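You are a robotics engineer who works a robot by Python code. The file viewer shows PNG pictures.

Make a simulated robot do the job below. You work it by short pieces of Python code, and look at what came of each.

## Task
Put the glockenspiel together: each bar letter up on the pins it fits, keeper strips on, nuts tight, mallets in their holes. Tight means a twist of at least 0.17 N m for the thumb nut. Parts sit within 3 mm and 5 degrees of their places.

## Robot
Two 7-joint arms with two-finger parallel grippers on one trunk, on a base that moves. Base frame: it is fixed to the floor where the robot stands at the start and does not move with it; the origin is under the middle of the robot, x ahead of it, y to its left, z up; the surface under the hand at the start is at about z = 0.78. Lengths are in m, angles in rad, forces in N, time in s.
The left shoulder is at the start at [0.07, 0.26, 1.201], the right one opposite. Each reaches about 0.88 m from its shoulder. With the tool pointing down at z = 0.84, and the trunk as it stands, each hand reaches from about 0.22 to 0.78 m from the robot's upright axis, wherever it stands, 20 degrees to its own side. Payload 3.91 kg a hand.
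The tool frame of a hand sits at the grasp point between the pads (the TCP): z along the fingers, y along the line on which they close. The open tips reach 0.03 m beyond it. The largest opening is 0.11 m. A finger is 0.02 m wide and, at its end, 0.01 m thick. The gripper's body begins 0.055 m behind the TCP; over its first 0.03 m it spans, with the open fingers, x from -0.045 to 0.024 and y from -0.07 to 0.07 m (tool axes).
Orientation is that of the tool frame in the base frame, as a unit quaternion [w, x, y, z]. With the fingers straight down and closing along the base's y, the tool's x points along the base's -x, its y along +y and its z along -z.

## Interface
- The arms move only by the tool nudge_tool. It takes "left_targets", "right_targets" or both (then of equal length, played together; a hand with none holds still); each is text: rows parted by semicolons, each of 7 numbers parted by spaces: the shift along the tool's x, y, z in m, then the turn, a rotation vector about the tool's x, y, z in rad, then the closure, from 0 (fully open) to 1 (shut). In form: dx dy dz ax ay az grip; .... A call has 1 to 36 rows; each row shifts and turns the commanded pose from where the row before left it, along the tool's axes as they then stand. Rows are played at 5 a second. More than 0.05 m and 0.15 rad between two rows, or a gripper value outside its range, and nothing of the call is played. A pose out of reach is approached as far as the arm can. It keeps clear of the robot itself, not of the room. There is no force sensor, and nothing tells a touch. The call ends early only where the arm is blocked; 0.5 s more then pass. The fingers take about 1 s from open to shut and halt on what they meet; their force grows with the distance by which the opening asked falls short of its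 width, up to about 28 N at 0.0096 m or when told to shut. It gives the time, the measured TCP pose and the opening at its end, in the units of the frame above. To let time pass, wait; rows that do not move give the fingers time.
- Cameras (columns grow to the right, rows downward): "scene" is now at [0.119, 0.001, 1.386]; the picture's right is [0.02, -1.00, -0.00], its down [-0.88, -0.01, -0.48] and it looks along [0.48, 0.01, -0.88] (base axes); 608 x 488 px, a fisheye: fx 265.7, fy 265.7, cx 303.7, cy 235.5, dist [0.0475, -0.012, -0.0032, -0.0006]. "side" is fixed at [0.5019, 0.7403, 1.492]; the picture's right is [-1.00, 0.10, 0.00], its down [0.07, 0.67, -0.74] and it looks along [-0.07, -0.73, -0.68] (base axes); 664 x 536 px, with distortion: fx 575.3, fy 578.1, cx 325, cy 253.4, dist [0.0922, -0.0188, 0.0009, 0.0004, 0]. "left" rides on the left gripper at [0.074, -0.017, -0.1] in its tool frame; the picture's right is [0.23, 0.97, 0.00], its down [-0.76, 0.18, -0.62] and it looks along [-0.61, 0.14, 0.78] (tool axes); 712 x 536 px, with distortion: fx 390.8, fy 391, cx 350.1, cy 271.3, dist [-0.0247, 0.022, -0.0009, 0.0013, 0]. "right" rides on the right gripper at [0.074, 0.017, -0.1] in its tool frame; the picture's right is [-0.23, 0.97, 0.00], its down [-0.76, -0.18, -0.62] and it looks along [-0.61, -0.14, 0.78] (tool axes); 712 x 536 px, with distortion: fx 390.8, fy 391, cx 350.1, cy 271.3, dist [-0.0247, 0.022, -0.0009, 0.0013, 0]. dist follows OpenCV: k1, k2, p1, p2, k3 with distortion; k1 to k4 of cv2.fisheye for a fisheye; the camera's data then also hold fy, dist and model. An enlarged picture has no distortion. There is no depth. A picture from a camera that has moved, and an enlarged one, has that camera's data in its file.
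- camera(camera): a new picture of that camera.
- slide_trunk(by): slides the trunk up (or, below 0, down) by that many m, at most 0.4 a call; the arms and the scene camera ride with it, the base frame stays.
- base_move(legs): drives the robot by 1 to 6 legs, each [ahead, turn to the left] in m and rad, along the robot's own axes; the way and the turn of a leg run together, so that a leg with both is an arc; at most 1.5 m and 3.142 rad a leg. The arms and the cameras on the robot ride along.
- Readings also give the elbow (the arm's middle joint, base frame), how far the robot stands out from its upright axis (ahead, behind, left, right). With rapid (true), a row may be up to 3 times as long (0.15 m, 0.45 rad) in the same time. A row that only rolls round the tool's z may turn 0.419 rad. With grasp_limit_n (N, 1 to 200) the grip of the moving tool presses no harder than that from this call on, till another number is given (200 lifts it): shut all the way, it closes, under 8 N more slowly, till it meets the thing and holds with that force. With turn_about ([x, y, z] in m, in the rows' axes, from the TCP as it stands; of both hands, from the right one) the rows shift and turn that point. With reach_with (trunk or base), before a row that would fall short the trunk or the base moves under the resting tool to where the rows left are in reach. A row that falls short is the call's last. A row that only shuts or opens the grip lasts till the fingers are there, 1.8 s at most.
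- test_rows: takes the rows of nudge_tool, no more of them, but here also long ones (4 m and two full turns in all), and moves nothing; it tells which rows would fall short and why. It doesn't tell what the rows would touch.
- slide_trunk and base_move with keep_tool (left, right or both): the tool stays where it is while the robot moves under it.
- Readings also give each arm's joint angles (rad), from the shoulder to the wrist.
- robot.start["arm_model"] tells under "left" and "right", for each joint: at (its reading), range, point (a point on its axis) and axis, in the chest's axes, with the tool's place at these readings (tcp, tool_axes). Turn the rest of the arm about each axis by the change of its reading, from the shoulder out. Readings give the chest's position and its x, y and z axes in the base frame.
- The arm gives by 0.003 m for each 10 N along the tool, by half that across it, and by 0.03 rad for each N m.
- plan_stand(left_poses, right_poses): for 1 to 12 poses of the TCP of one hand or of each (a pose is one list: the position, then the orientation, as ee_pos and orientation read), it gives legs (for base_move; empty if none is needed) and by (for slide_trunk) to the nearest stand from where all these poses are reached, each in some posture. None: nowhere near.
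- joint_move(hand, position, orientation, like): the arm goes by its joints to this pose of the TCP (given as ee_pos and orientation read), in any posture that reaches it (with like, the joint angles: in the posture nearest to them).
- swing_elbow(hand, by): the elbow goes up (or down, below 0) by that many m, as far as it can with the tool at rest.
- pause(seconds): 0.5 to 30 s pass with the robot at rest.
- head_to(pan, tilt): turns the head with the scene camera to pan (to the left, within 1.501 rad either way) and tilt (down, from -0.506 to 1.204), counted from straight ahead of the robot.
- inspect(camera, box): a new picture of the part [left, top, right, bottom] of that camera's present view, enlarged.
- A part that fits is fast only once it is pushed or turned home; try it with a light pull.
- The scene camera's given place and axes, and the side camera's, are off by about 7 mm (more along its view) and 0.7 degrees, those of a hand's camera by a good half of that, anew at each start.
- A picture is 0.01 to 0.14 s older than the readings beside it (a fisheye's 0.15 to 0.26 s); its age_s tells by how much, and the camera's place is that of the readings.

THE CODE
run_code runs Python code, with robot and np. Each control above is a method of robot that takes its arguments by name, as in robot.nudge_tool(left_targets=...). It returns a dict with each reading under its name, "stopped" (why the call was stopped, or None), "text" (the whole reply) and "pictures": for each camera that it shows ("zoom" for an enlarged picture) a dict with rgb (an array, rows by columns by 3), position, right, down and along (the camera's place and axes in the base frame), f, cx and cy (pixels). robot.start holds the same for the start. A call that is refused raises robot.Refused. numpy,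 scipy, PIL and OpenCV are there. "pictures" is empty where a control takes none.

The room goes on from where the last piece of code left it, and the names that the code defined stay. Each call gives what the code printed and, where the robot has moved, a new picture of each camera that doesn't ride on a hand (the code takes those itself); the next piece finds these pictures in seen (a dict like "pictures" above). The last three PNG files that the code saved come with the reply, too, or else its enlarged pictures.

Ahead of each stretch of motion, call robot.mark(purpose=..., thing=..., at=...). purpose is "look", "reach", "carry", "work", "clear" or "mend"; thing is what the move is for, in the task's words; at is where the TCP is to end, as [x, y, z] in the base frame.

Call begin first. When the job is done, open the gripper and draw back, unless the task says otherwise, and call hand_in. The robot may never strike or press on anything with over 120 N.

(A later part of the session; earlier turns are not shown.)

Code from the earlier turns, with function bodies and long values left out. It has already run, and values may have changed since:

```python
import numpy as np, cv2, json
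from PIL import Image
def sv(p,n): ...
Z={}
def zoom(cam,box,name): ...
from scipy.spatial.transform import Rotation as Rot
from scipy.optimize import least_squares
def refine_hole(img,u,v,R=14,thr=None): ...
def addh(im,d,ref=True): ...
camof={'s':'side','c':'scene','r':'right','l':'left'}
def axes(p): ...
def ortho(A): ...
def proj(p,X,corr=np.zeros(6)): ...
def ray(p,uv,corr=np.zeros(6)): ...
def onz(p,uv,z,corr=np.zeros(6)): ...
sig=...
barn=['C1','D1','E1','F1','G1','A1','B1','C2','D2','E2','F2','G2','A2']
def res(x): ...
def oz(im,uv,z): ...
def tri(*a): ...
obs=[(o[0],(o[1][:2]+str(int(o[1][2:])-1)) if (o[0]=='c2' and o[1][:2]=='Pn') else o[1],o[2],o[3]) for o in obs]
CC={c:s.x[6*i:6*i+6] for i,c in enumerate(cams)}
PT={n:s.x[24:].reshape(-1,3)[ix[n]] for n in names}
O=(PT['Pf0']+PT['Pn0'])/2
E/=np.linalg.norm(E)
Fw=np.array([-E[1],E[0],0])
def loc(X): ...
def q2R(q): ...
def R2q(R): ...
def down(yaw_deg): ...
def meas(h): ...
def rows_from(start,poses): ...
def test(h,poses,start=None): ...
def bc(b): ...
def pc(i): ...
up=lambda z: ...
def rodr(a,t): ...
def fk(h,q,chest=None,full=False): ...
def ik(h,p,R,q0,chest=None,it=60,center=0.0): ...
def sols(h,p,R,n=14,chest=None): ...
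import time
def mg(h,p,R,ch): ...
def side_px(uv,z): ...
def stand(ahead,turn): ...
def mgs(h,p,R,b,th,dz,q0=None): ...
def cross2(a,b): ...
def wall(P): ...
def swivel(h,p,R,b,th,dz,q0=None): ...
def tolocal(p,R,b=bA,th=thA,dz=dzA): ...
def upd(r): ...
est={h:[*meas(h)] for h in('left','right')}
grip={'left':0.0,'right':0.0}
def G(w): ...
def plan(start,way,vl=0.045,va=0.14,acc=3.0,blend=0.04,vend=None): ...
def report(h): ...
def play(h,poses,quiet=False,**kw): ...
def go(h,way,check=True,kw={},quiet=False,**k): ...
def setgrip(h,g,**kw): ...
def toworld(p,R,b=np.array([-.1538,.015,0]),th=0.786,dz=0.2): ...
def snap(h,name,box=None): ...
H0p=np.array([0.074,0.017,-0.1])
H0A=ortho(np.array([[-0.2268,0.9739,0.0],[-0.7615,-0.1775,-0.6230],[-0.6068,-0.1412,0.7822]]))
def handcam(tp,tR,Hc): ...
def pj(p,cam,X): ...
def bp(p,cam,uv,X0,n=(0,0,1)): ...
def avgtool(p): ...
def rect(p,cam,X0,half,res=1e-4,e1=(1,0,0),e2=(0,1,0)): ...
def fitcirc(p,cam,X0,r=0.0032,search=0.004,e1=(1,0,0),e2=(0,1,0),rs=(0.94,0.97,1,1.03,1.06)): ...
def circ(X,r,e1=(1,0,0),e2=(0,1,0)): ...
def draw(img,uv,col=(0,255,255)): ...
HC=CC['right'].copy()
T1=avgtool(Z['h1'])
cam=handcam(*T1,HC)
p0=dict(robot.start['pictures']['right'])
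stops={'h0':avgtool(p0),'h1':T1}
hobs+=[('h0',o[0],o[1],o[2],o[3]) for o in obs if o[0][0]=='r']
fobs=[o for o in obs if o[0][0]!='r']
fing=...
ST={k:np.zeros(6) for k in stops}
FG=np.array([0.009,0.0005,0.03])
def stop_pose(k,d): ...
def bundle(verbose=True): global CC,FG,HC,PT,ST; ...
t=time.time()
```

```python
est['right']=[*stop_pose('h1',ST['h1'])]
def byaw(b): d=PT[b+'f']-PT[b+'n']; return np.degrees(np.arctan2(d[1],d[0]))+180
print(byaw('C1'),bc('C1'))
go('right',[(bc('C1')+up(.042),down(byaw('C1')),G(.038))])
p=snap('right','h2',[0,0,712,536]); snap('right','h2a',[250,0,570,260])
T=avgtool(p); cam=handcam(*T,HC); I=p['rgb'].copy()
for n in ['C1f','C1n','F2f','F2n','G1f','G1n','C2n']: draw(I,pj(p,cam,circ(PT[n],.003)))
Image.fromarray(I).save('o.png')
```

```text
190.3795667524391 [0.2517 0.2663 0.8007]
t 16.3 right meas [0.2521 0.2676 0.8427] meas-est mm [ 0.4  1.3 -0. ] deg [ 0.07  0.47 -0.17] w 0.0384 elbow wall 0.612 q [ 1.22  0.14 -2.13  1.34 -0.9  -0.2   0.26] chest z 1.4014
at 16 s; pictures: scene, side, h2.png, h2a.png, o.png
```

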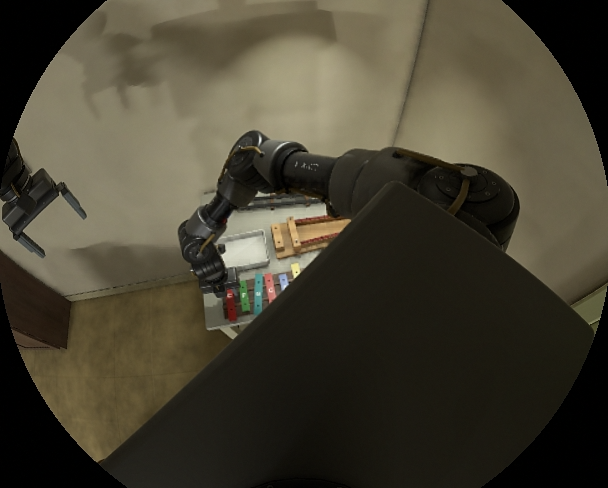

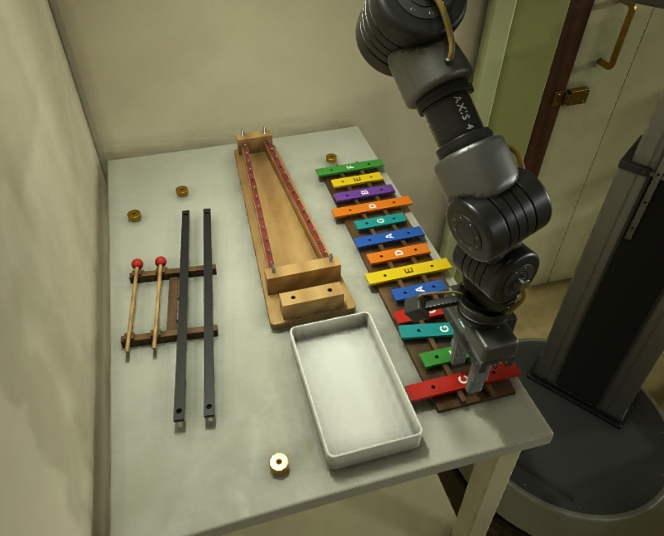

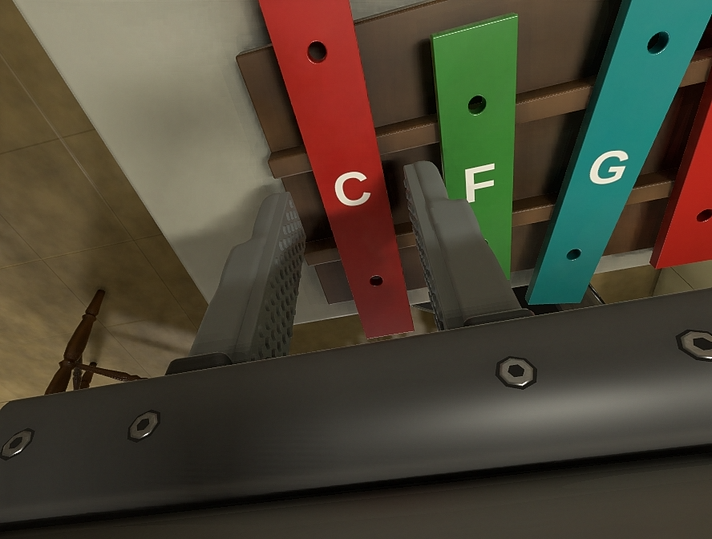

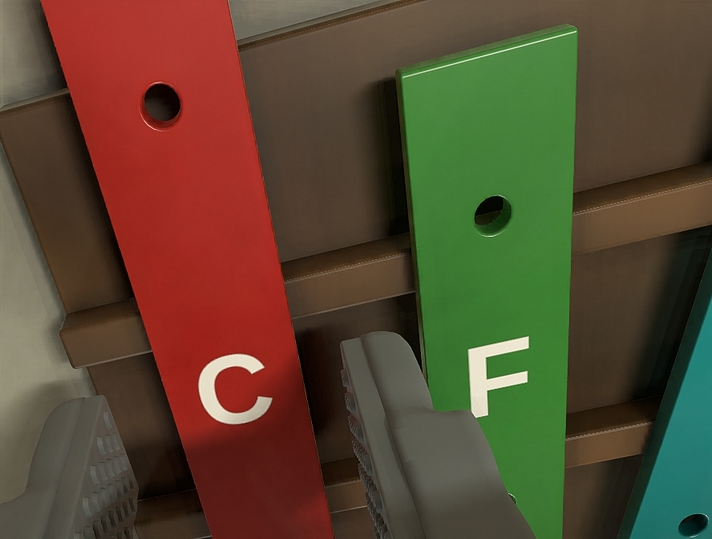

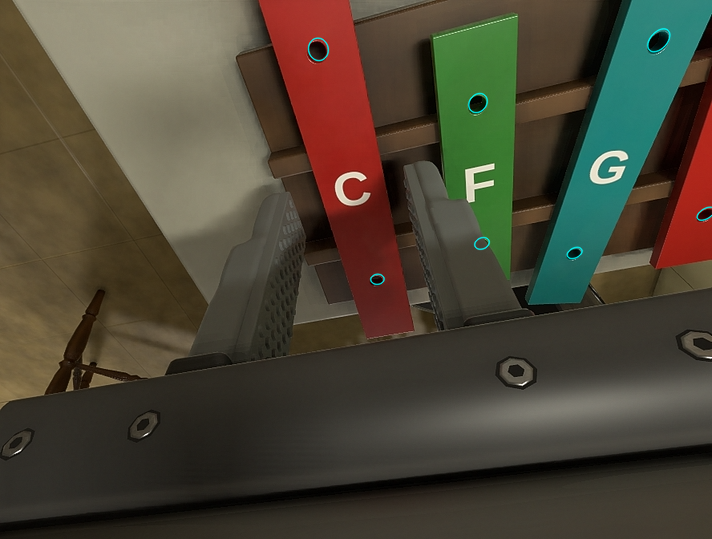

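```python
FULL=dict(f=388.8,cx=351.4,cy=272.1)
def zoomat(h,cam,X,hw=60):
    u,v=pj(FULL,cam,X)
    if not(6<u<706 and 6<v<530): return None
    u=np.clip(u,hw,712-hw); v=np.clip(v,hw*.75,536-hw*.75)
    r=robot.inspect(camera=h,box=[int(u-hw),int(v-hw*.75),int(u+hw),int(v+hw*.75)]); p=dict(r['pictures']['zoom']); p['tool']=meas(h); return p
def crop(I,uv,s=80):
    u,v=int(uv[0]),int(uv[1]); J=cv2.copyMakeBorder(I,s,s,s,s,cv2.BORDER_CONSTANT); u=np.clip(u,0,I.shape[1]);v=np.clip(v,0,I.shape[0]); return J[v:v+2*s,u:u+2*s].copy()
def montage(tiles,name,cols=5):
    if not tiles: return
    h,w=tiles[0].shape[:2]; cols=min(cols,len(tiles)); rows=-(-len(tiles)//cols); M=np.zeros((rows*h,cols*w,3),np.uint8)
    for i,t in enumerate(tiles): M[i//cols*h:i//cols*h+h,i%cols*w:i%cols*w+w]=t
    Image.fromarray(M).save(name)
def lab(t,s): cv2.putText(t,s,(2,13),cv2.FONT_HERSHEY_SIMPLEX,.45,(255,255,255),1,cv2.LINE_AA); return t
nimg=[0]
def holes(h,cam,pts,stop,r=0.003,search=0.003,e1=(1,0,0),e2=(0,1,0),tiles=None,rs=(.98,1,1.02)):
    out=[]
    for n,X0 in pts.items():
        p=zoomat(h,cam,X0)
        if p is None: continue
        X,rr,sc=fitcirc(p,cam,X0,r=r,search=search,e1=e1,e2=e2,rs=rs); uv=pj(p,cam,X)
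        nimg[0]+=1; im='z%d'%nimg[0]; Z[im]={k:p[k] for k in('f','cx','cy')}; out.append((stop,im,n,uv,1.2))
        if tiles is not None:
            I=p['rgb'].copy(); draw(I,pj(p,cam,circ(X,rr,e1,e2))); tiles.append(lab(crop(I,uv),'%s %.1f'%(n,sc)))
    return out
tl=[]; stops['h2']=T
hobs+=holes('right',cam,{n:PT[n] for n in ['C1f','C1n','F2f','G1f','G1n','C2n']},'h2',tiles=tl); montage(tl,'m.png',6)
bundle()
T=stop_pose('h2',ST['h2']); print('bar in tool',T[1].inv().apply(PT['C1f']-T[0]),T[1].inv().apply(PT['C1n']-T[0]))
```

```text
cost 27.733192058486914 HC [-0.8594  2.3501 10.3797  3.3155 -6.1576 -6.6547] sd [0.3606 0.369  0.6605 2.1515 2.2516 1.4095] FG [ 9.7137  0.8123 29.9584]
{'h0': array([ 0.1,  0.3,  0.4,  0.7, -0.3,  0.6]), 'h1': array([-0.4,  0.1, -0. , -0.2,  0. ,  0.9]), 'h2': array([ 0.4, -0.2, -0.2,  0.4,  0.5, -0.3])}
{'side': array([-0.0001, -0.0012,  0.0035, -0.0044, -0.0056,  0.0021]), 'scene': array([ 0.0002,  0.0017, -0.0058, -0.0074,  0.0042,  0.0057]), 'right': array([ 0.0003,  0.0039,  0.0046,  0.0023, -0.0049, -0.0042]), 'left': array([-0.0023, -0.003 ,  0.0033, -0.0021,  0.0037, -0.0096])}
[array([ 0. , -0.3]), array([0.7, 0.5]), array([-0.1,  1. ]), array([0.3, 2. ]), array([-2. , -0.3]), array([ 0.3, -6.6]), array([0.1, 0.2])]
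C1f [0.2976 0.2749 0.8012] [0.54   0.5148 1.0019]
C1n [0.2052 0.2579 0.8012] [0.6125 0.4932 0.9876]
Pf0 [0.5166 0.0304 0.8335] [0.8333 0.8292 1.038 ]
Pn0 [0.424  0.0139 0.8335] [0.7317 0.7678 1.035 ]
Pf12 [ 0.5602 -0.3391  0.8335] [1.2232 1.2257 1.0389]
Pn12 [ 0.5103 -0.3479  0.8335] [1.1868 1.2545 1.0373]
bar in tool [0.047  0.0003 0.0408] [-0.047   0.0006  0.0416]
at 16 s; pictures: m.png
```

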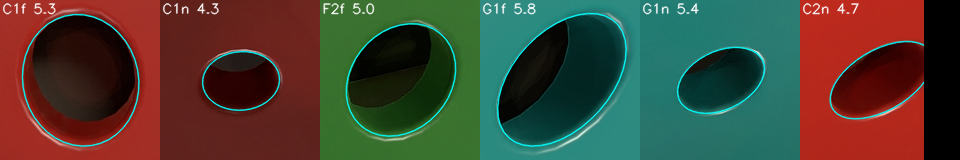

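```python
est['right']=[*T]
robot.mark(purpose='reach',thing='long C bar',at=list(bc('C1')+up(.026)))
go('right',[(bc('C1')+up(.026),down(byaw('C1')),G(.038))],vl=.02)
setgrip('right',G(.014))
p=snap('right','h3',[0,0,712,536]); snap('right','h3a',[260,100,460,250]); zoom('side',[430,330,530,410],'sz')
print('tray rim',tri(('sfull',(372,315)),('c3',(435,140))),oz('sfull',(422,430),.82),oz('c3',(140,190),.82))
```

```text
t 17.4 right meas [0.2519 0.2673 0.8276] meas-est mm [0.5 0.9 0.4] deg [-0.01  0.11  0.26] w 0.0384 elbow wall 0.616 q [ 1.19  0.12 -2.14  1.28 -0.88 -0.2   0.23] chest z 1.4014
t 17.9 right meas [0.2516 0.2677 0.8275] meas-est mm [0.2 1.3 0.3] deg [-0.06 -0.58  0.37] w 0.0245 elbow wall 0.618 q [ 1.19  0.12 -2.15  1.28 -0.88 -0.21  0.24] chest z 1.4014
sz (536, 664, 3) 3881.6 -701.3 -506.0
tray rim [0.3654 0.1372 0.8096] [0.3346 0.3468 0.82  ] [0.3328 0.2711 0.82  ]
at 18 s; pictures: scene, side, h3.png, h3a.png, sz.png
```

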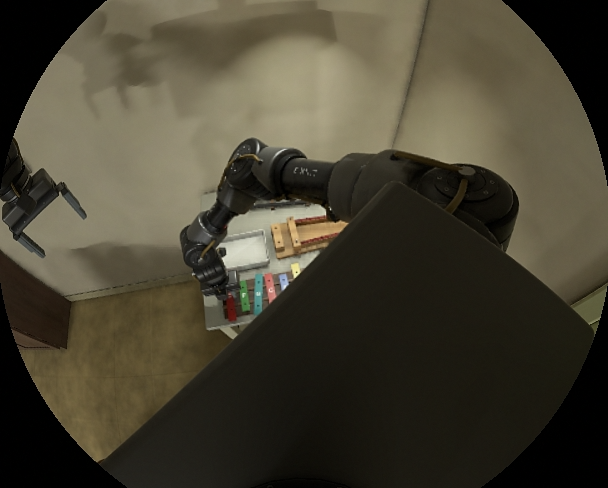

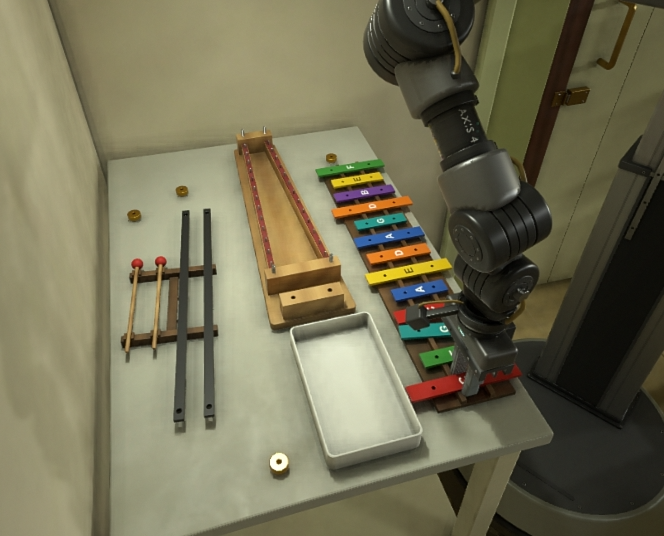

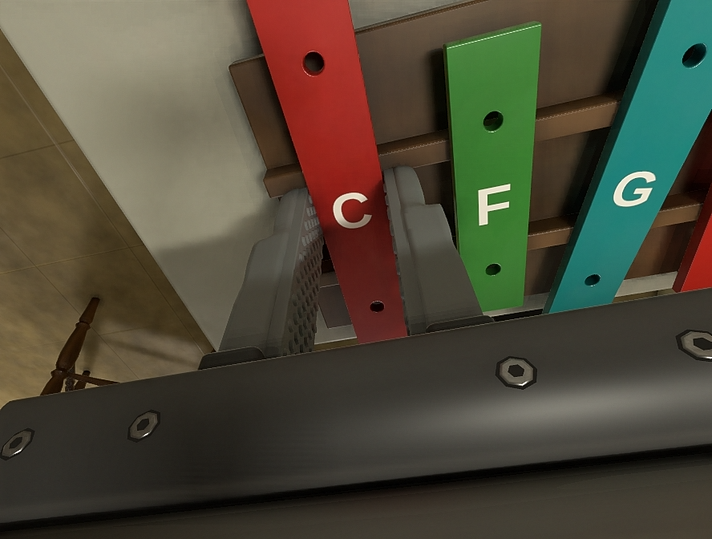

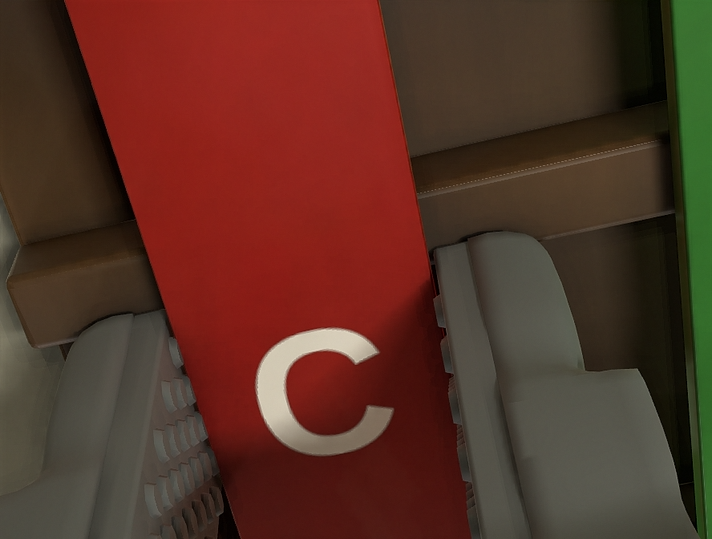

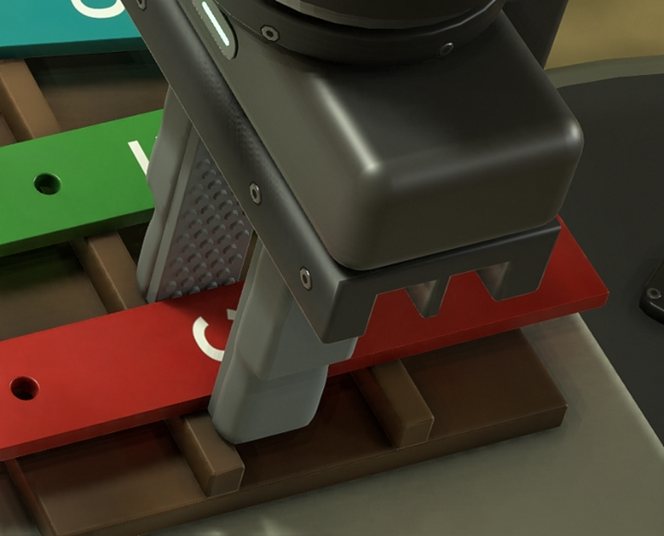

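```python
def frame():
    global O,E,Fw,YF,zpin
    C=np.array([pc(i) for i in range(13)]); A=np.c_[np.ones(13),np.arange(13)]; co=np.linalg.lstsq(A,C,rcond=None)[0]
    O=co[0]; E=co[1]*[1,1,0]; pitch=np.linalg.norm(E); E=E/pitch; Fw=np.array([-E[1],E[0],0]); YF=np.degrees(np.arctan2(Fw[1],Fw[0]))+180; zpin=O[2]; return pitch
print(frame(),YF,O)
Rt=Rot.from_rotvec(Fw*np.radians(11))*down(YF)
def tcp_for(X,R,off): return np.asarray(X)-R.apply(off)
hov=tcp_for(pc(0)+up(.015),Rt,[0,0,.026]); p0_=est['right'][0]; g=grip['right']
robot.mark(purpose='carry',thing='long C bar',at=list(hov-up(.012)))
go('right',[(p0_+up(.085)-Fw*.008,est['right'][1],g,.05),(np.r_[hov[:2],.915],Rt,g,.035),(hov,Rt,g)],vl=.04)
p=snap('right','h4',[0,0,712,536]); T=avgtool(p); cam=handcam(*T,HC); I=p['rgb'].copy()
for n in PT:
    if n[0] in 'PS' and (PT[n]-cam[0])@cam[1][2]>0.03: draw(I,pj(p,cam,circ(PT[n],.002)))
Image.fromarray(I).save('o.png'); zoom('side',[250,215,370,310],'sz')
```

```text
0.030954885334115497 190.0611327826166 [0.4703 0.0223 0.8335]
t 21.2 right meas [0.4729 0.0177 0.8751] meas-est mm [1.7 0.4 1.1] deg [-0.03 -0.19  0.3 ] w 0.0142 elbow wall 0.311 q [ 1.24  0.99 -2.13  1.54 -0.56 -0.08 -0.45] chest z 1.4017
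sz (536, 664, 3) 3188.0 414.7 218.1
at 21 s; pictures: scene, side, h4.png, o.png, sz.png
```

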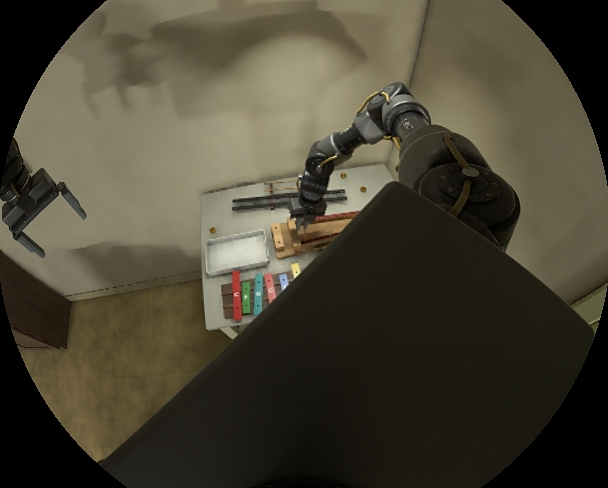

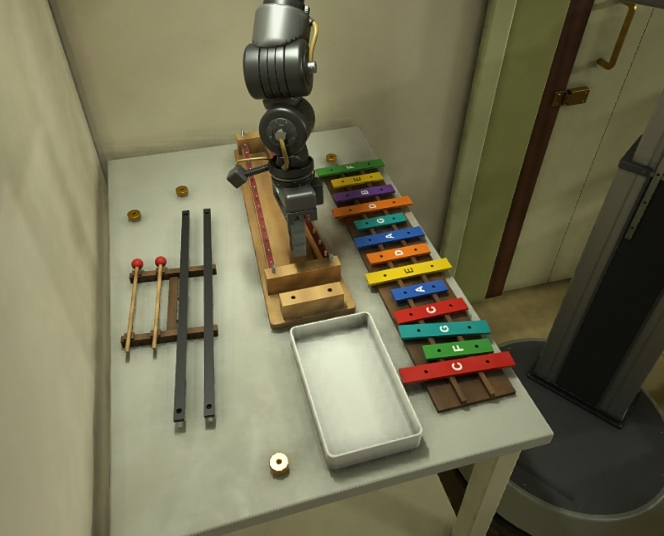

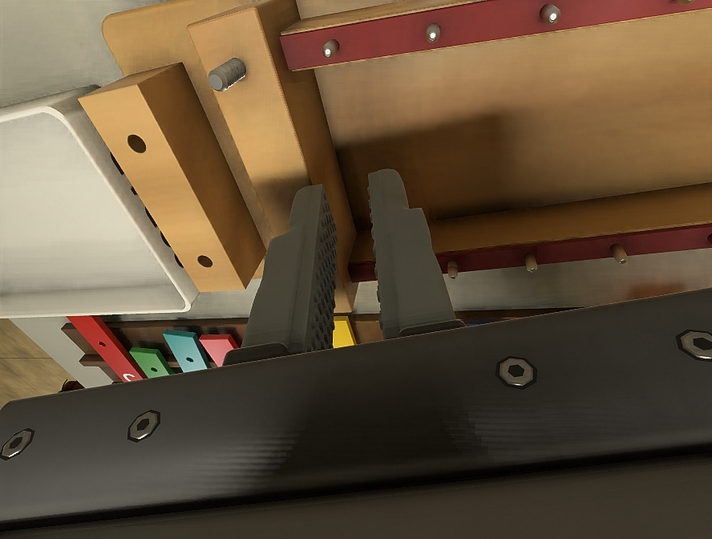

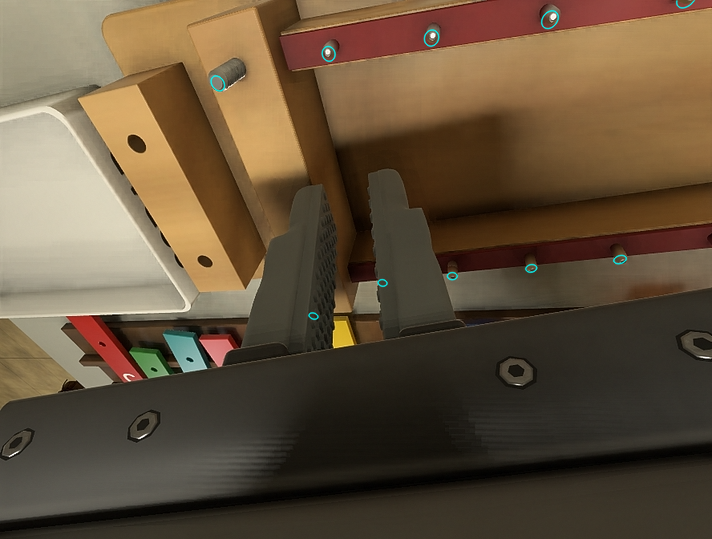

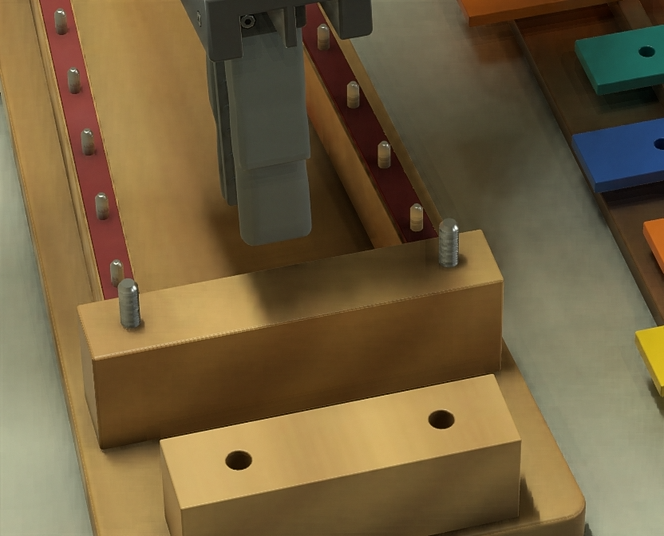

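```python
zoom('side',[385,310,525,420],'m1'); zoom('scene',[205,255,285,330],'m2'); zoom('side',[390,355,450,403],'m3')
print(Z['m2']['position'],Z['m2']['along'])
```

```text
m1 (536, 664, 3) 2764.3 -285.8 -260.2
m2 (608, 608, 3) 1830.7 737.2 -116.6
m3 (536, 664, 3) 6415.7 -719.2 -1115.0
[-0.0442  0.0448  1.5913] [ 0.5385 -0.0347 -0.8419]
at 21 s; pictures: m1.png, m2.png, m3.png
```

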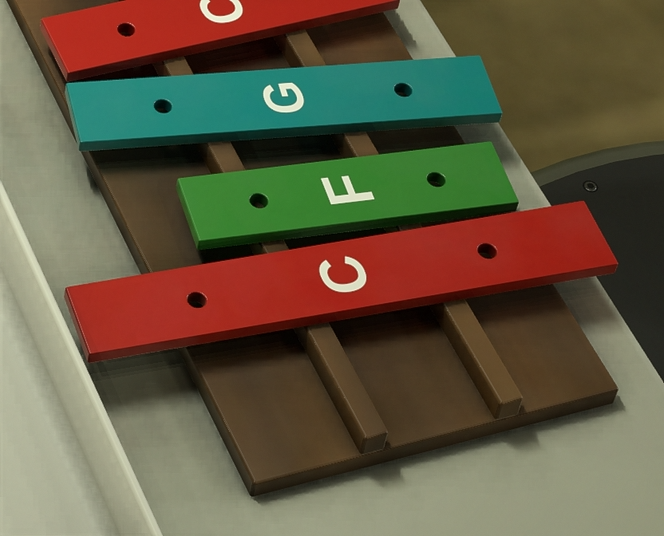

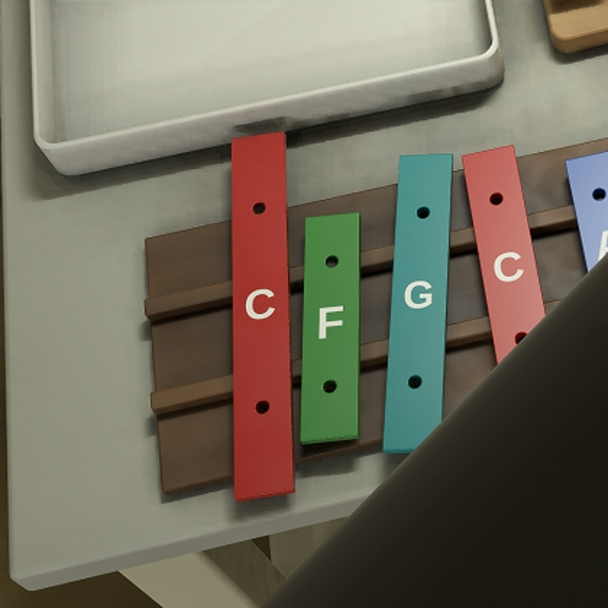

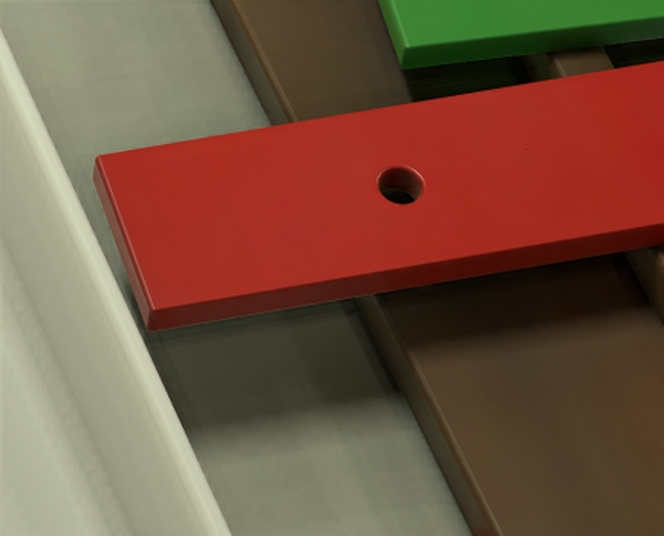

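```python
T4=avgtool(Z['h4']); cam4=handcam(*T4,HC); PZ={}; tl=[]
for n in ['Pf0','Pf1','Pf2','Pn1','Pn2','Pn3','SLf','MHf','MHn']:
    p=zoomat('right',cam4,PT[n]); PZ[n]=p; uv=pj(p,cam4,PT[n]); tl.append(lab(crop(p['rgb'],uv,120),n))
montage(tl,'m.png',3)
```

```text
at 21 s; pictures: m.png
```

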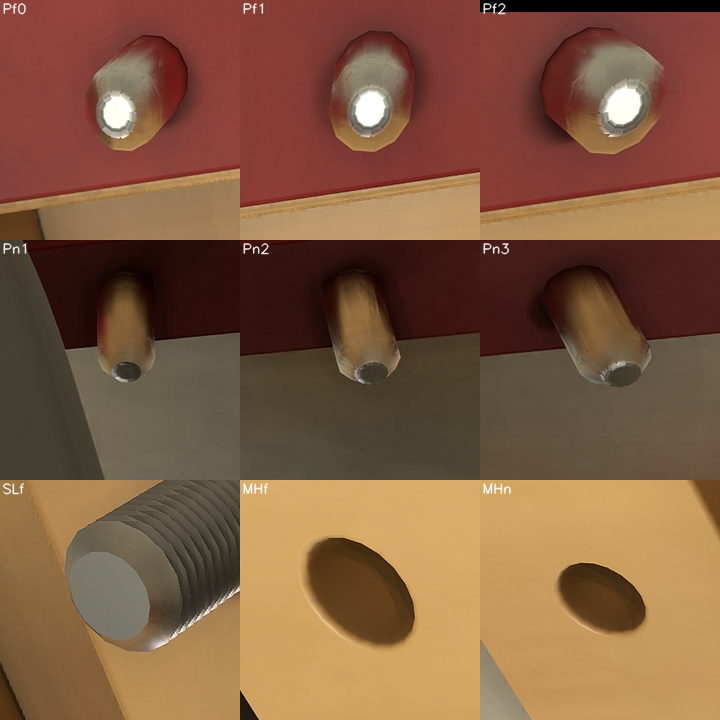

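```python
tl=[]; stops['h4']=T4
def addfit(n,p,cam,X0,stop,r,rs,search,tl,sg=1.5):
    X,rr,sc=fitcirc(p,cam,X0,r=r,search=search,rs=rs); uv=pj(p,cam,X); nimg[0]+=1; im='z%d'%nimg[0]; Z[im]={k:p[k] for k in('f','cx','cy')}
    I=p['rgb'].copy(); draw(I,pj(p,cam,circ(X,rr))); tl.append(lab(crop(I,uv),'%s %.1f r%.2f'%(n,sc,rr*1e3))); return (stop,im,n,uv,sg)
new=[]
for n,p in PZ.items():
    if n[0]=='P': new.append(addfit(n+'^',p,cam4,PT[n]+up(.001),'h4',.0009,(.8,.9,1,1.1),.003,tl))
    elif n[0]=='S': new.append(addfit(n+'^',p,cam4,PT[n]+up(.001),'h4',.0018,(.9,.95,1,1.05,1.1),.003,tl))
    else: new.append(addfit(n,p,cam4,PT[n],'h4',.004,(.9,.93,.96,1,1.03,1.06,1.1),.003,tl))
montage(tl,'m.png',5)
DT=np.array([.001,.0005])
def bundle(verbose=True):
    global HC,FG,PT,CC,ST,DT
    sk=list(stops); nm=list(PT); ix={n:i for i,n in enumerate(nm)}; fc=['side','scene','left']
    o1=18;o2=24;o3=29;o4=o3+6*len(sk)
    gf={im:[o for o in fobs if o[0]==im] for im in {o[0] for o in fobs}}
    gf={im:([ix[o[1]] for o in oo],np.array([o[2] for o in oo]),np.array([o[3] for o in oo])[:,None]) for im,oo in gf.items()}
    gh={k:[o for o in hobs if o[0]==k] for k in {o[0] for o in hobs}}
    gh={k:([ix[o[2].rstrip('^')] for o in oo],np.array([[(o[3][0]-Z[o[1]]['cx'])/Z[o[1]]['f'],(o[3][1]-Z[o[1]]['cy'])/Z[o[1]]['f']] for o in oo]),np.array([o[4]/Z[o[1]]['f'] for o in oo])[:,None],np.array([[o[2][-1]=='^' and o[2][0]=='P',o[2][-1]=='^' and o[2][0]=='S'] for o in oo],float)) for k,oo in gh.items()}
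    grps=[[ix[n] for n in nm if f(n)] for f in (lambda n:n[:2] in barn,lambda n:n[0]=='P',lambda n:n[0]=='N',lambda n:n[0]=='S',lambda n:n[0]=='K',lambda n:n[:2]=='MH')]
    pf=[ix['Pf%d'%i] for i in range(13)];pn=[ix['Pn%d'%i] for i in range(13)];bf=[ix[b+'f'] for b in barn];bn=[ix[b+'n'] for b in barn]
    U=dict(f=1,cx=0,cy=0)
    def res(x):
        X=x[o4:].reshape(-1,3); Hc=x[o1:o2]; fg=x[o2:o2+3]; dt=x[o2+3:o3]; r=[]
        for im,(ii,uv,sg) in gf.items():
            j=fc.index(camof[im[0]]); r.append(((proj(Z[im],X[ii],x[6*j:6*j+6])-uv)/sg).ravel())
        for j,k in enumerate(sk):
            ii,uv,sg,tp=gh[k]; r.append(((pj(U,handcam(*stop_pose(k,x[o3+6*j:o3+6*j+6]),Hc),X[ii]+(tp@dt)[:,None]*[0,0,1])-uv)/sg).ravel())
        c0=handcam(np.zeros(3),Rot.identity(),Hc)
        for im,w,sy,sx,uv in fing: r.append((pj(Z[im],c0,[sx*fg[0],sy*(w/2+fg[1]),fg[2]])-uv)/2.5)
        for j,c in enumerate(fc): r.append(x[6*j:6*j+6]/sig[c])
        r.append(Hc/sig['right']); r.append((fg-[0.009,0.0005,0.03])/[.001,.0007,.0003]); r.append((dt-[.001,.0005])/.0006)
        r.append((x[o3:o4].reshape(-1,6)/[.0007,.0007,.0007,.002,.002,.002]).ravel())
        for g in grps: z=X[g,2]; r.append((z-z.mean())/0.0001)
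        for g in (pf,pn): r.append((X[g,:2]-(X[g[0],:2]+np.arange(13)[:,None]/12*(X[g[-1],:2]-X[g[0],:2]))).ravel()/0.00007)
        r.append((np.linalg.norm(X[pf]-X[pn],axis=1)-np.linalg.norm(X[bf]-X[bn],axis=1))/0.00007)
        e=(X[pf[-1]]+X[pn[-1]]-X[pf[0]]-X[pn[0]]); e/=np.linalg.norm(e); r.append((X[pf]-X[pn])@e/0.0001)
        return np.concatenate(r)
    x0=np.r_[np.concatenate([CC[c] for c in fc]),HC,FG,DT,np.concatenate([ST.get(k,np.zeros(6)) for k in sk]),np.array([PT[n] for n in nm]).ravel()]
    s=least_squares(res,x0,loss='soft_l1',f_scale=2,x_scale=0.001,max_nfev=25); x=s.x
    for j,c in enumerate(fc): CC[c]=x[6*j:6*j+6]
    HC=x[o1:o2];FG=x[o2:o2+3];DT=x[o2+3:o3]; ST={k:x[o3+6*j:o3+6*j+6] for j,k in enumerate(sk)}; PT={n:x[o4:].reshape(-1,3)[ix[n]] for n in nm}
    if verbose:
        sd=np.sqrt(np.diag(np.linalg.inv(s.jac.T@s.jac)))
        print('cost',s.cost,'HC',HC*1e3,'sd',sd[o1:o2]*1e3,'FG',FG*1e3,'DT',DT*1e3); print({k:np.round(v*1e3,1) for k,v in ST.items()})
        for n in ['C1f','C1n','Pf0','Pn0','Pf12','Pn12']: print(n,PT[n],sd[o4+3*ix[n]:o4+3*ix[n]+3]*1e3)
hobs+=new; bundle(); print(frame(),YF)
c=handcam(*stop_pose('h4',ST['h4']),HC)
for o in new: print(o[2],pj(Z[o[1]],c,PT[o[2].rstrip('^')]+up({'P':DT[0],'S':DT[1],'M':0}[o[2][0]]))-o[3])
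zb=PT['A1f'][2]
def sc2(im,uv): return onz(Z[im],refine_hole(Z[im]['rgb'],*uv),zb,CC['side'])
BP={b:(PT[b+'f'].copy(),PT[b+'n'].copy()) for b in barn}
for b,f,n in [('C1',(197,300),(487,251)),('F2',(259,201),(436,180)),('G1',(163,106),(403,90))]:
    f,n=sc2('m1',f),sc2('m1',n); print(b,(f-PT[b+'f'])*1e3,(n-PT[b+'n'])*1e3,np.degrees(np.arctan2(*(f-n)[1::-1])))
    if b!='G1': BP[b]=(f,n)
```

```text
cost 32.52334232758585 HC [-0.6727  2.3492 10.4679  3.1757 -5.0651 -5.9346] sd [0.287  0.3372 0.6405 1.8286 1.7798 1.2714] FG [ 9.7076  0.7892 29.9654] DT [1.3371 0.6903]
{'h0': array([ 0.1,  0.2,  0.7,  1.3, -0.7,  0.8]), 'h1': array([-0.2,  0. ,  0.2, -0.2, -0. ,  1. ]), 'h2': array([ 0.6, -0.2, -0.2,  0.1,  0.6, -0.3]), 'h4': array([-0.4,  0.1, -0.5,  1.5, -0.4,  0.1])}
C1f [0.2977 0.2749 0.801 ] [0.5228 0.4602 0.7896]
C1n [0.2052 0.2579 0.801 ] [0.5613 0.4631 0.7837]
Pf0 [0.517  0.0304 0.8333] [0.5434 0.5143 0.8116]
Pn0 [0.4243 0.014  0.8333] [0.4907 0.461  0.8128]
Pf12 [ 0.5606 -0.3394  0.8334] [0.882  0.8703 0.8138]
Pn12 [ 0.5104 -0.3482  0.8334] [0.8559 0.857  0.8132]
0.030974597318803924 190.05382828884314
Pf0^ [-0.2759  0.4578]
Pf1^ [0.3452 0.3338]
Pf2^ [ 0.1057 -0.0277]
Pn1^ [-0.3885 -0.1901]
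Pn2^ [0.4632 0.4778]
Pn3^ [-0.1911 -1.0186]
SLf^ [ 0.0511 -0.122 ]
MHf [-0.111 -0.085]
MHn [-0.1806 -0.0533]
C1 [  3.6402 -26.7468  -0.0059] [  2.5981 -19.0638   0.0159] 5.687815361853621
F2 [ -6.3458 -10.9869   0.0086] [-7.1627 -3.4357  0.0117] 2.7329649259275666
G1 [0.0397 0.2301 0.0016] [0.0417 0.1572 0.0094] -0.5398352893560453
at 21 s; pictures: m.png
```

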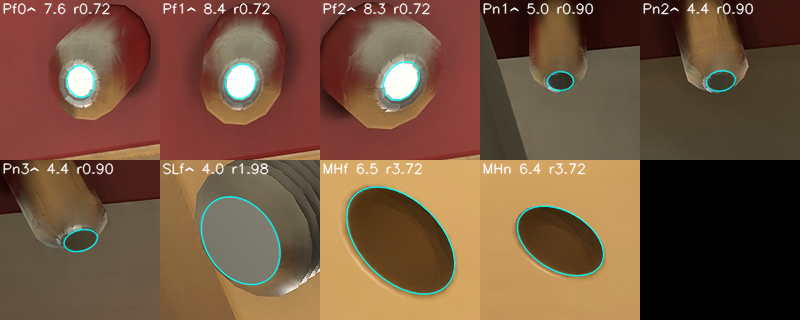

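```python
f,n=BP['C1']; cC=(f+n)/2; uC=(f-n)/np.linalg.norm(f-n); vC=np.array([-uC[1],uC[0],0])
def lc(X): return np.round(np.array([(X-cC)@uC,(X-cC)@vC,X[2]])*1e3,1)
sh=f-onz(Z['m2'],refine_hole(Z['m2']['rgb'],259,208),zb,CC['scene']); print('scene offset',sh)
for z in (.80,.81,.82,.83):
    a=[lc(onz(Z['m3'],q,z,CC['side'])) for q in [(3,32),(228,530)]]; b=[lc(onz(Z['m2'],q,z,CC['scene'])+sh) for q in [(60,155),(480,73)]]
    print(z,[round(np.interp(0,sorted([p[1] for p in L]),[p[0] for p in sorted(L,key=lambda p:p[1])]),1) for L in(a,b)],a)
print('F2 corners',[lc(onz(Z['m1'],q,zb,CC['side'])) for q in [(177,180),(197,240),(519,202),(494,143)]])
print('C1 corners',[lc(onz(Z['m1'],q,zb,CC['side'])) for q in [(65,288),(89,350),(618,262),(585,202)]])
```

```text
scene offset [0.     0.0004 0.    ]
0.8 [np.float64(88.1), np.float64(95.0)] [array([ 90.7, -34.7, 800. ]), array([ 84.8,  45.3, 800. ])]
0.81 [np.float64(91.7), np.float64(89.6)] [array([ 93.7, -27.5, 810. ]), array([ 87.9,  51.4, 810. ])]
0.82 [np.float64(95.1), np.float64(84.2)] [array([ 96.6, -20.2, 820. ]), array([ 90.9,  57.5, 820. ])]
0.83 [np.float64(98.6), np.float64(78.9)] [array([ 99.6, -12.9, 830. ]), array([ 93.9,  63.6, 830. ])]
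F2 corners [array([ 38. , -45.1, 801. ]), array([ 39.4, -21.4, 801. ]), array([-64.7, -15.8, 801. ]), array([-66.5, -39.6, 801. ])]
C1 corners [array([ 84.9, -12. , 801. ]), array([ 84.4,  11.2, 801. ]), array([-85.1,  12. , 801. ]), array([-85. , -11.7, 801. ])]
at 21 s; pictures: none, as the robot has not moved
```

```python
def localize(h,ob,T0,pts,sp=.0008,sr=.0025):
    def res(d):
        cam=handcam(T0[0]+d[:3],Rot.from_rotvec(d[3:])*T0[1],HC)
        return np.concatenate([(pj(Z[o[1]],cam,pts[o[2]])-o[3])/(o[4]*1.3) for o in ob]+[d/([sp]*3+[sr]*3)])
    s=least_squares(res,np.zeros(6),loss='soft_l1',f_scale=1.5,x_scale=.001); d=s.x
    return (T0[0]+d[:3],Rot.from_rotvec(d[3:])*T0[1]),d,np.round(np.linalg.norm(s.fun[:-6].reshape(-1,2),axis=1),1)
est['right']=[*stop_pose('h4',ST['h4'])]
yC=np.degrees(np.arctan2(uC[1],uC[0]))+180; gp=cC+uC*.0765+up(.020)
robot.mark(purpose='mend',thing='long C bar',at=list(gp))
e=est['right']
go('right',[(e[0]+up(.04),e[1],G(.02),.03),(gp+up(.085),down(yC),G(.04),.04),(gp+up(.028),down(yC),G(.04))])
p=snap('right','h5',[0,0,712,536]); T=avgtool(p); cam=handcam(*T,HC); tl=[]
pts={'C1f':BP['C1'][0],'F2f':BP['F2'][0],'G1f':PT['G1f'],'C2f':PT['C2f']}
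ob=holes('right',cam,pts,'h5',tiles=tl); montage(tl,'m.png'); T,d,rs_=localize('right',ob,T,pts); print(d*1e3,rs_,T[1].inv().apply(BP['C1'][0]-T[0]))
```

```text
t 24.3 right meas [0.3333 0.2518 0.8503] meas-est mm [2.6 0.7 1.3] deg [-0.11 -0.12 -0.07] w 0.0398 elbow wall 0.573 q [ 1.22  0.27 -2.05  1.25 -0.93 -0.16  0.13] chest z 1.4014
[0.2354 0.3975 0.3096 1.1656 0.8731 0.54  ] [ 1.3 12.1  0.4  0.7] [-0.0313  0.0005  0.0496]
at 24 s; pictures: scene, side, h5.png, m.png
```

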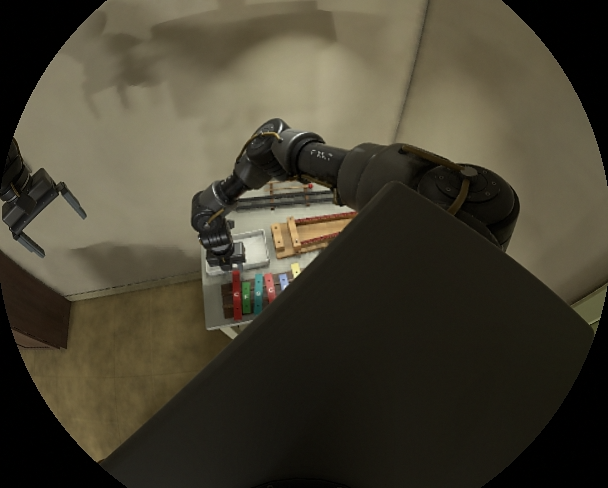

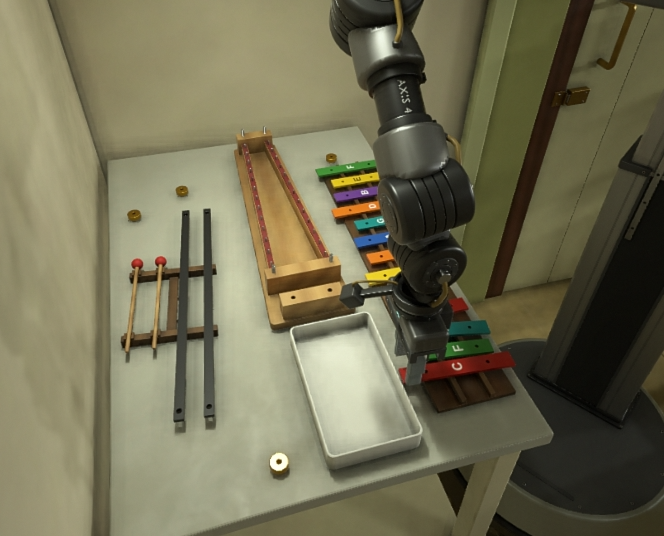

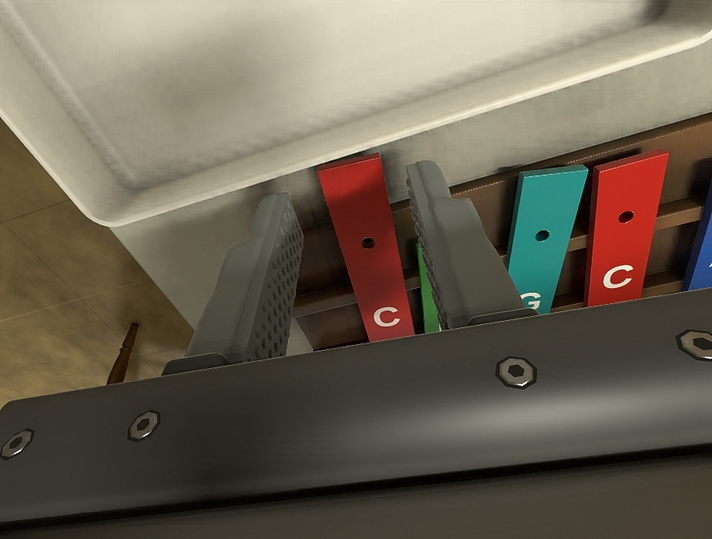

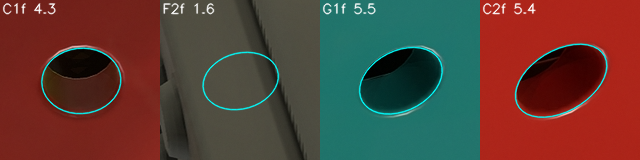

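```python
LOG={'right':[],'left':[]}; TI={h:[est[h][0].copy(),est[h][1]] for h in est}
def play(h,poses,quiet=False,**kw):
    for i in range(0,len(poses),36):
        ch=poses[i:i+36]
        r=upd(robot.nudge_tool(**{h+'_targets':rows_from(est[h],ch)},**kw))
        dp=est[h][1].inv().apply(ch[-1][0]-est[h][0]); dR=est[h][1].inv()*ch[-1][1]
        TI[h]=[TI[h][0]+TI[h][1].apply(dp),TI[h][1]*dR]; LOG[h].append((TI[h][0].copy(),TI[h][1],*meas(h)))
        est[h]=[ch[-1][0].copy(),ch[-1][1]]; grip[h]=ch[-1][2]
        if r.get('stopped'): print(r['text']); est[h]=[*meas(h)]; LOG[h]=[]; raise RuntimeError('stopped')
    if not quiet: report(h)
    return r
est['right']=[*T]
go('right',[(gp,down(yC),G(.038))],vl=.025)
setgrip('right',1.0); 
p=snap('right','h6',[0,0,712,536])
e=est['right']
go('right',[(e[0]+up(.008)-uC*.002,e[1],1.0,.004),(e[0]+up(.012)+vC*.012-uC*.002,e[1],1.0)],vl=.015)
p=snap('right','h7',[0,0,712,536]); zoom('side',[385,310,525,420],'m1')
```

```text
t 25.7 right meas [0.3293 0.2506 0.8206] meas-est mm [-1.4 -0.5 -0.4] deg [ 0.23 -0.1   0.04] w 0.038 elbow wall 0.574 q [ 1.17  0.24 -2.09  1.16 -0.86 -0.14  0.09] chest z 1.4027
t 26.3 right meas [0.3296 0.2506 0.8205] meas-est mm [-1.1 -0.5 -0.5] deg [ 0.23 -0.1   0.04] w 0.0247 elbow wall 0.574 q [ 1.17  0.24 -2.09  1.15 -0.86 -0.14  0.09] chest z 1.4027
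t 27.4 right meas [0.3267 0.2642 0.8326] meas-est mm [-0.8  1.4 -0.4] deg [0.11 0.01 0.04] w 0.0245 elbow wall 0.583 q [ 1.19  0.22 -2.07  1.15 -0.89 -0.13  0.1 ] chest z 1.4027
m1 (536, 664, 3) 2764.3 -285.8 -260.2
at 27 s; pictures: scene, side, h6.png, h7.png, m1.png
```

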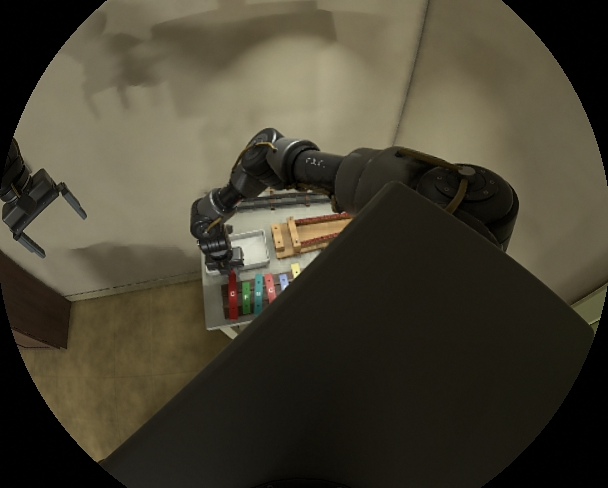

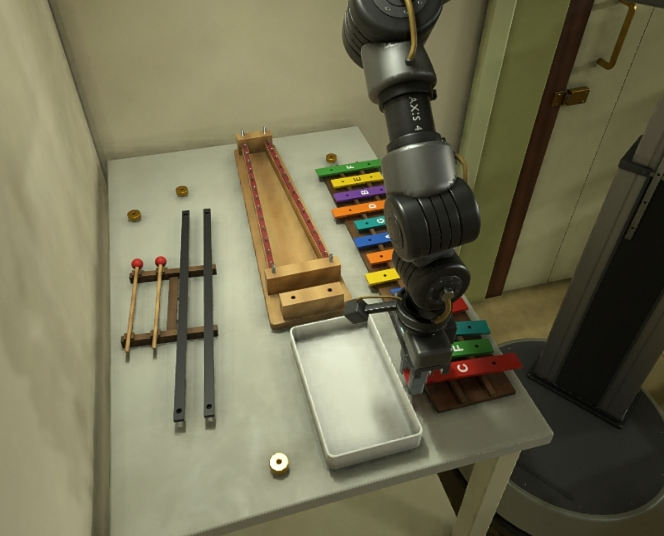

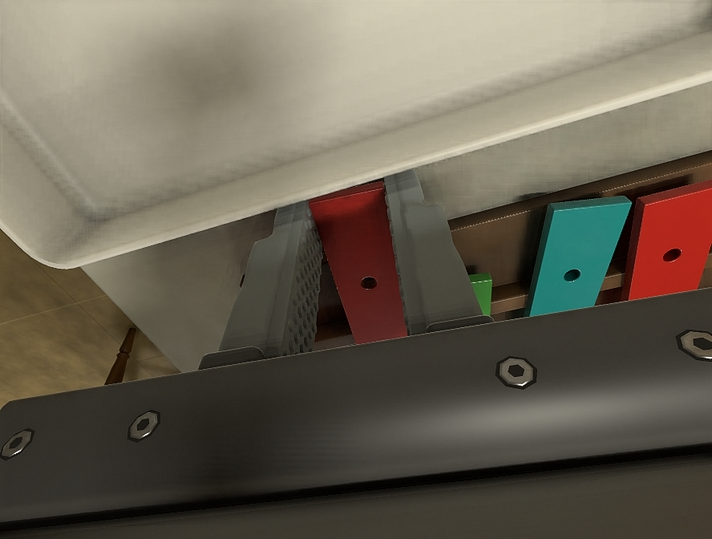

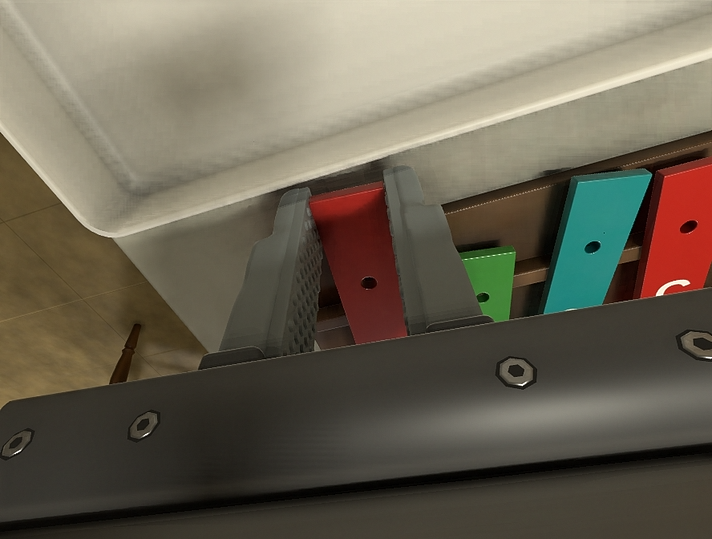

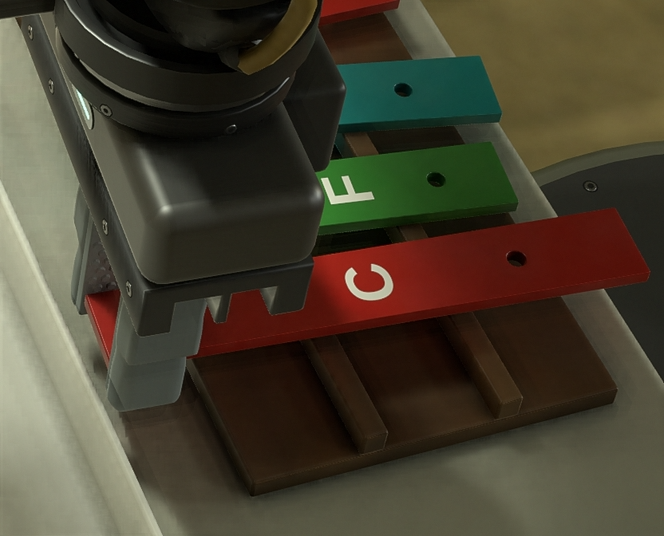

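```python
cT=handcam(np.zeros(3),Rot.identity(),HC)
def hole_tool(h,X0,tl=None,search=.003,r=.003,e1=(1,0,0),e2=(0,1,0)):
    p=zoomat(h,cT,X0); X,rr,sc=fitcirc(p,cT,X0,r=r,search=search,rs=(.98,1,1.02),e1=e1,e2=e2); uv=pj(p,cT,X)
    if tl is not None: I=p['rgb'].copy(); draw(I,pj(p,cT,circ(X,rr,e1,e2))); tl.append(lab(crop(I,uv),'hole %.1f'%sc))
    return X,sc
T6=avgtool(Z['h6']); zt=T6[0][2]-zb; print('bar top in tool z',zt)
hf,sc=hole_tool('right',np.array([-.03,0,zt])); print(hf,sc)
R=down(YF); hov=tcp_for(PT['Pf0']+up(DT[0]+.013),R,hf); e=est['right']
robot.mark(purpose='carry',thing='long C bar',at=list(hov-up(.016)))
go('right',[(np.r_[e[0][:2],.905],e[1],1.0,.04),(np.r_[hov[:2],.905],R,1.0,.025),(hov,R,1.0)],vl=.035,acc=4)
p=snap('right','h8',[0,0,712,536]); T=avgtool(p); zoom('side',[240,220,380,310],'sz'); zoom('scene',[265,195,335,265],'cz')
```

```text
bar top in tool z 0.019092507508730483
[-0.0286  0.      0.0191] 4.14903
t 31.6 right meas [0.5439 0.0345 0.8669] meas-est mm [-1.2 -0.9  0.1] deg [ 0.34  0.03 -0.07] w 0.0245 elbow wall 0.389 q [ 1.28  0.77 -2.18  1.15 -0.73  0.1  -0.46] chest z 1.4006
sz (536, 664, 3) 2733.3 402.9 213.5
cz (608, 608, 3) 2268.1 336.1 351.7
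at 32 s; pictures: scene, side, h8.png, sz.png, cz.png
```

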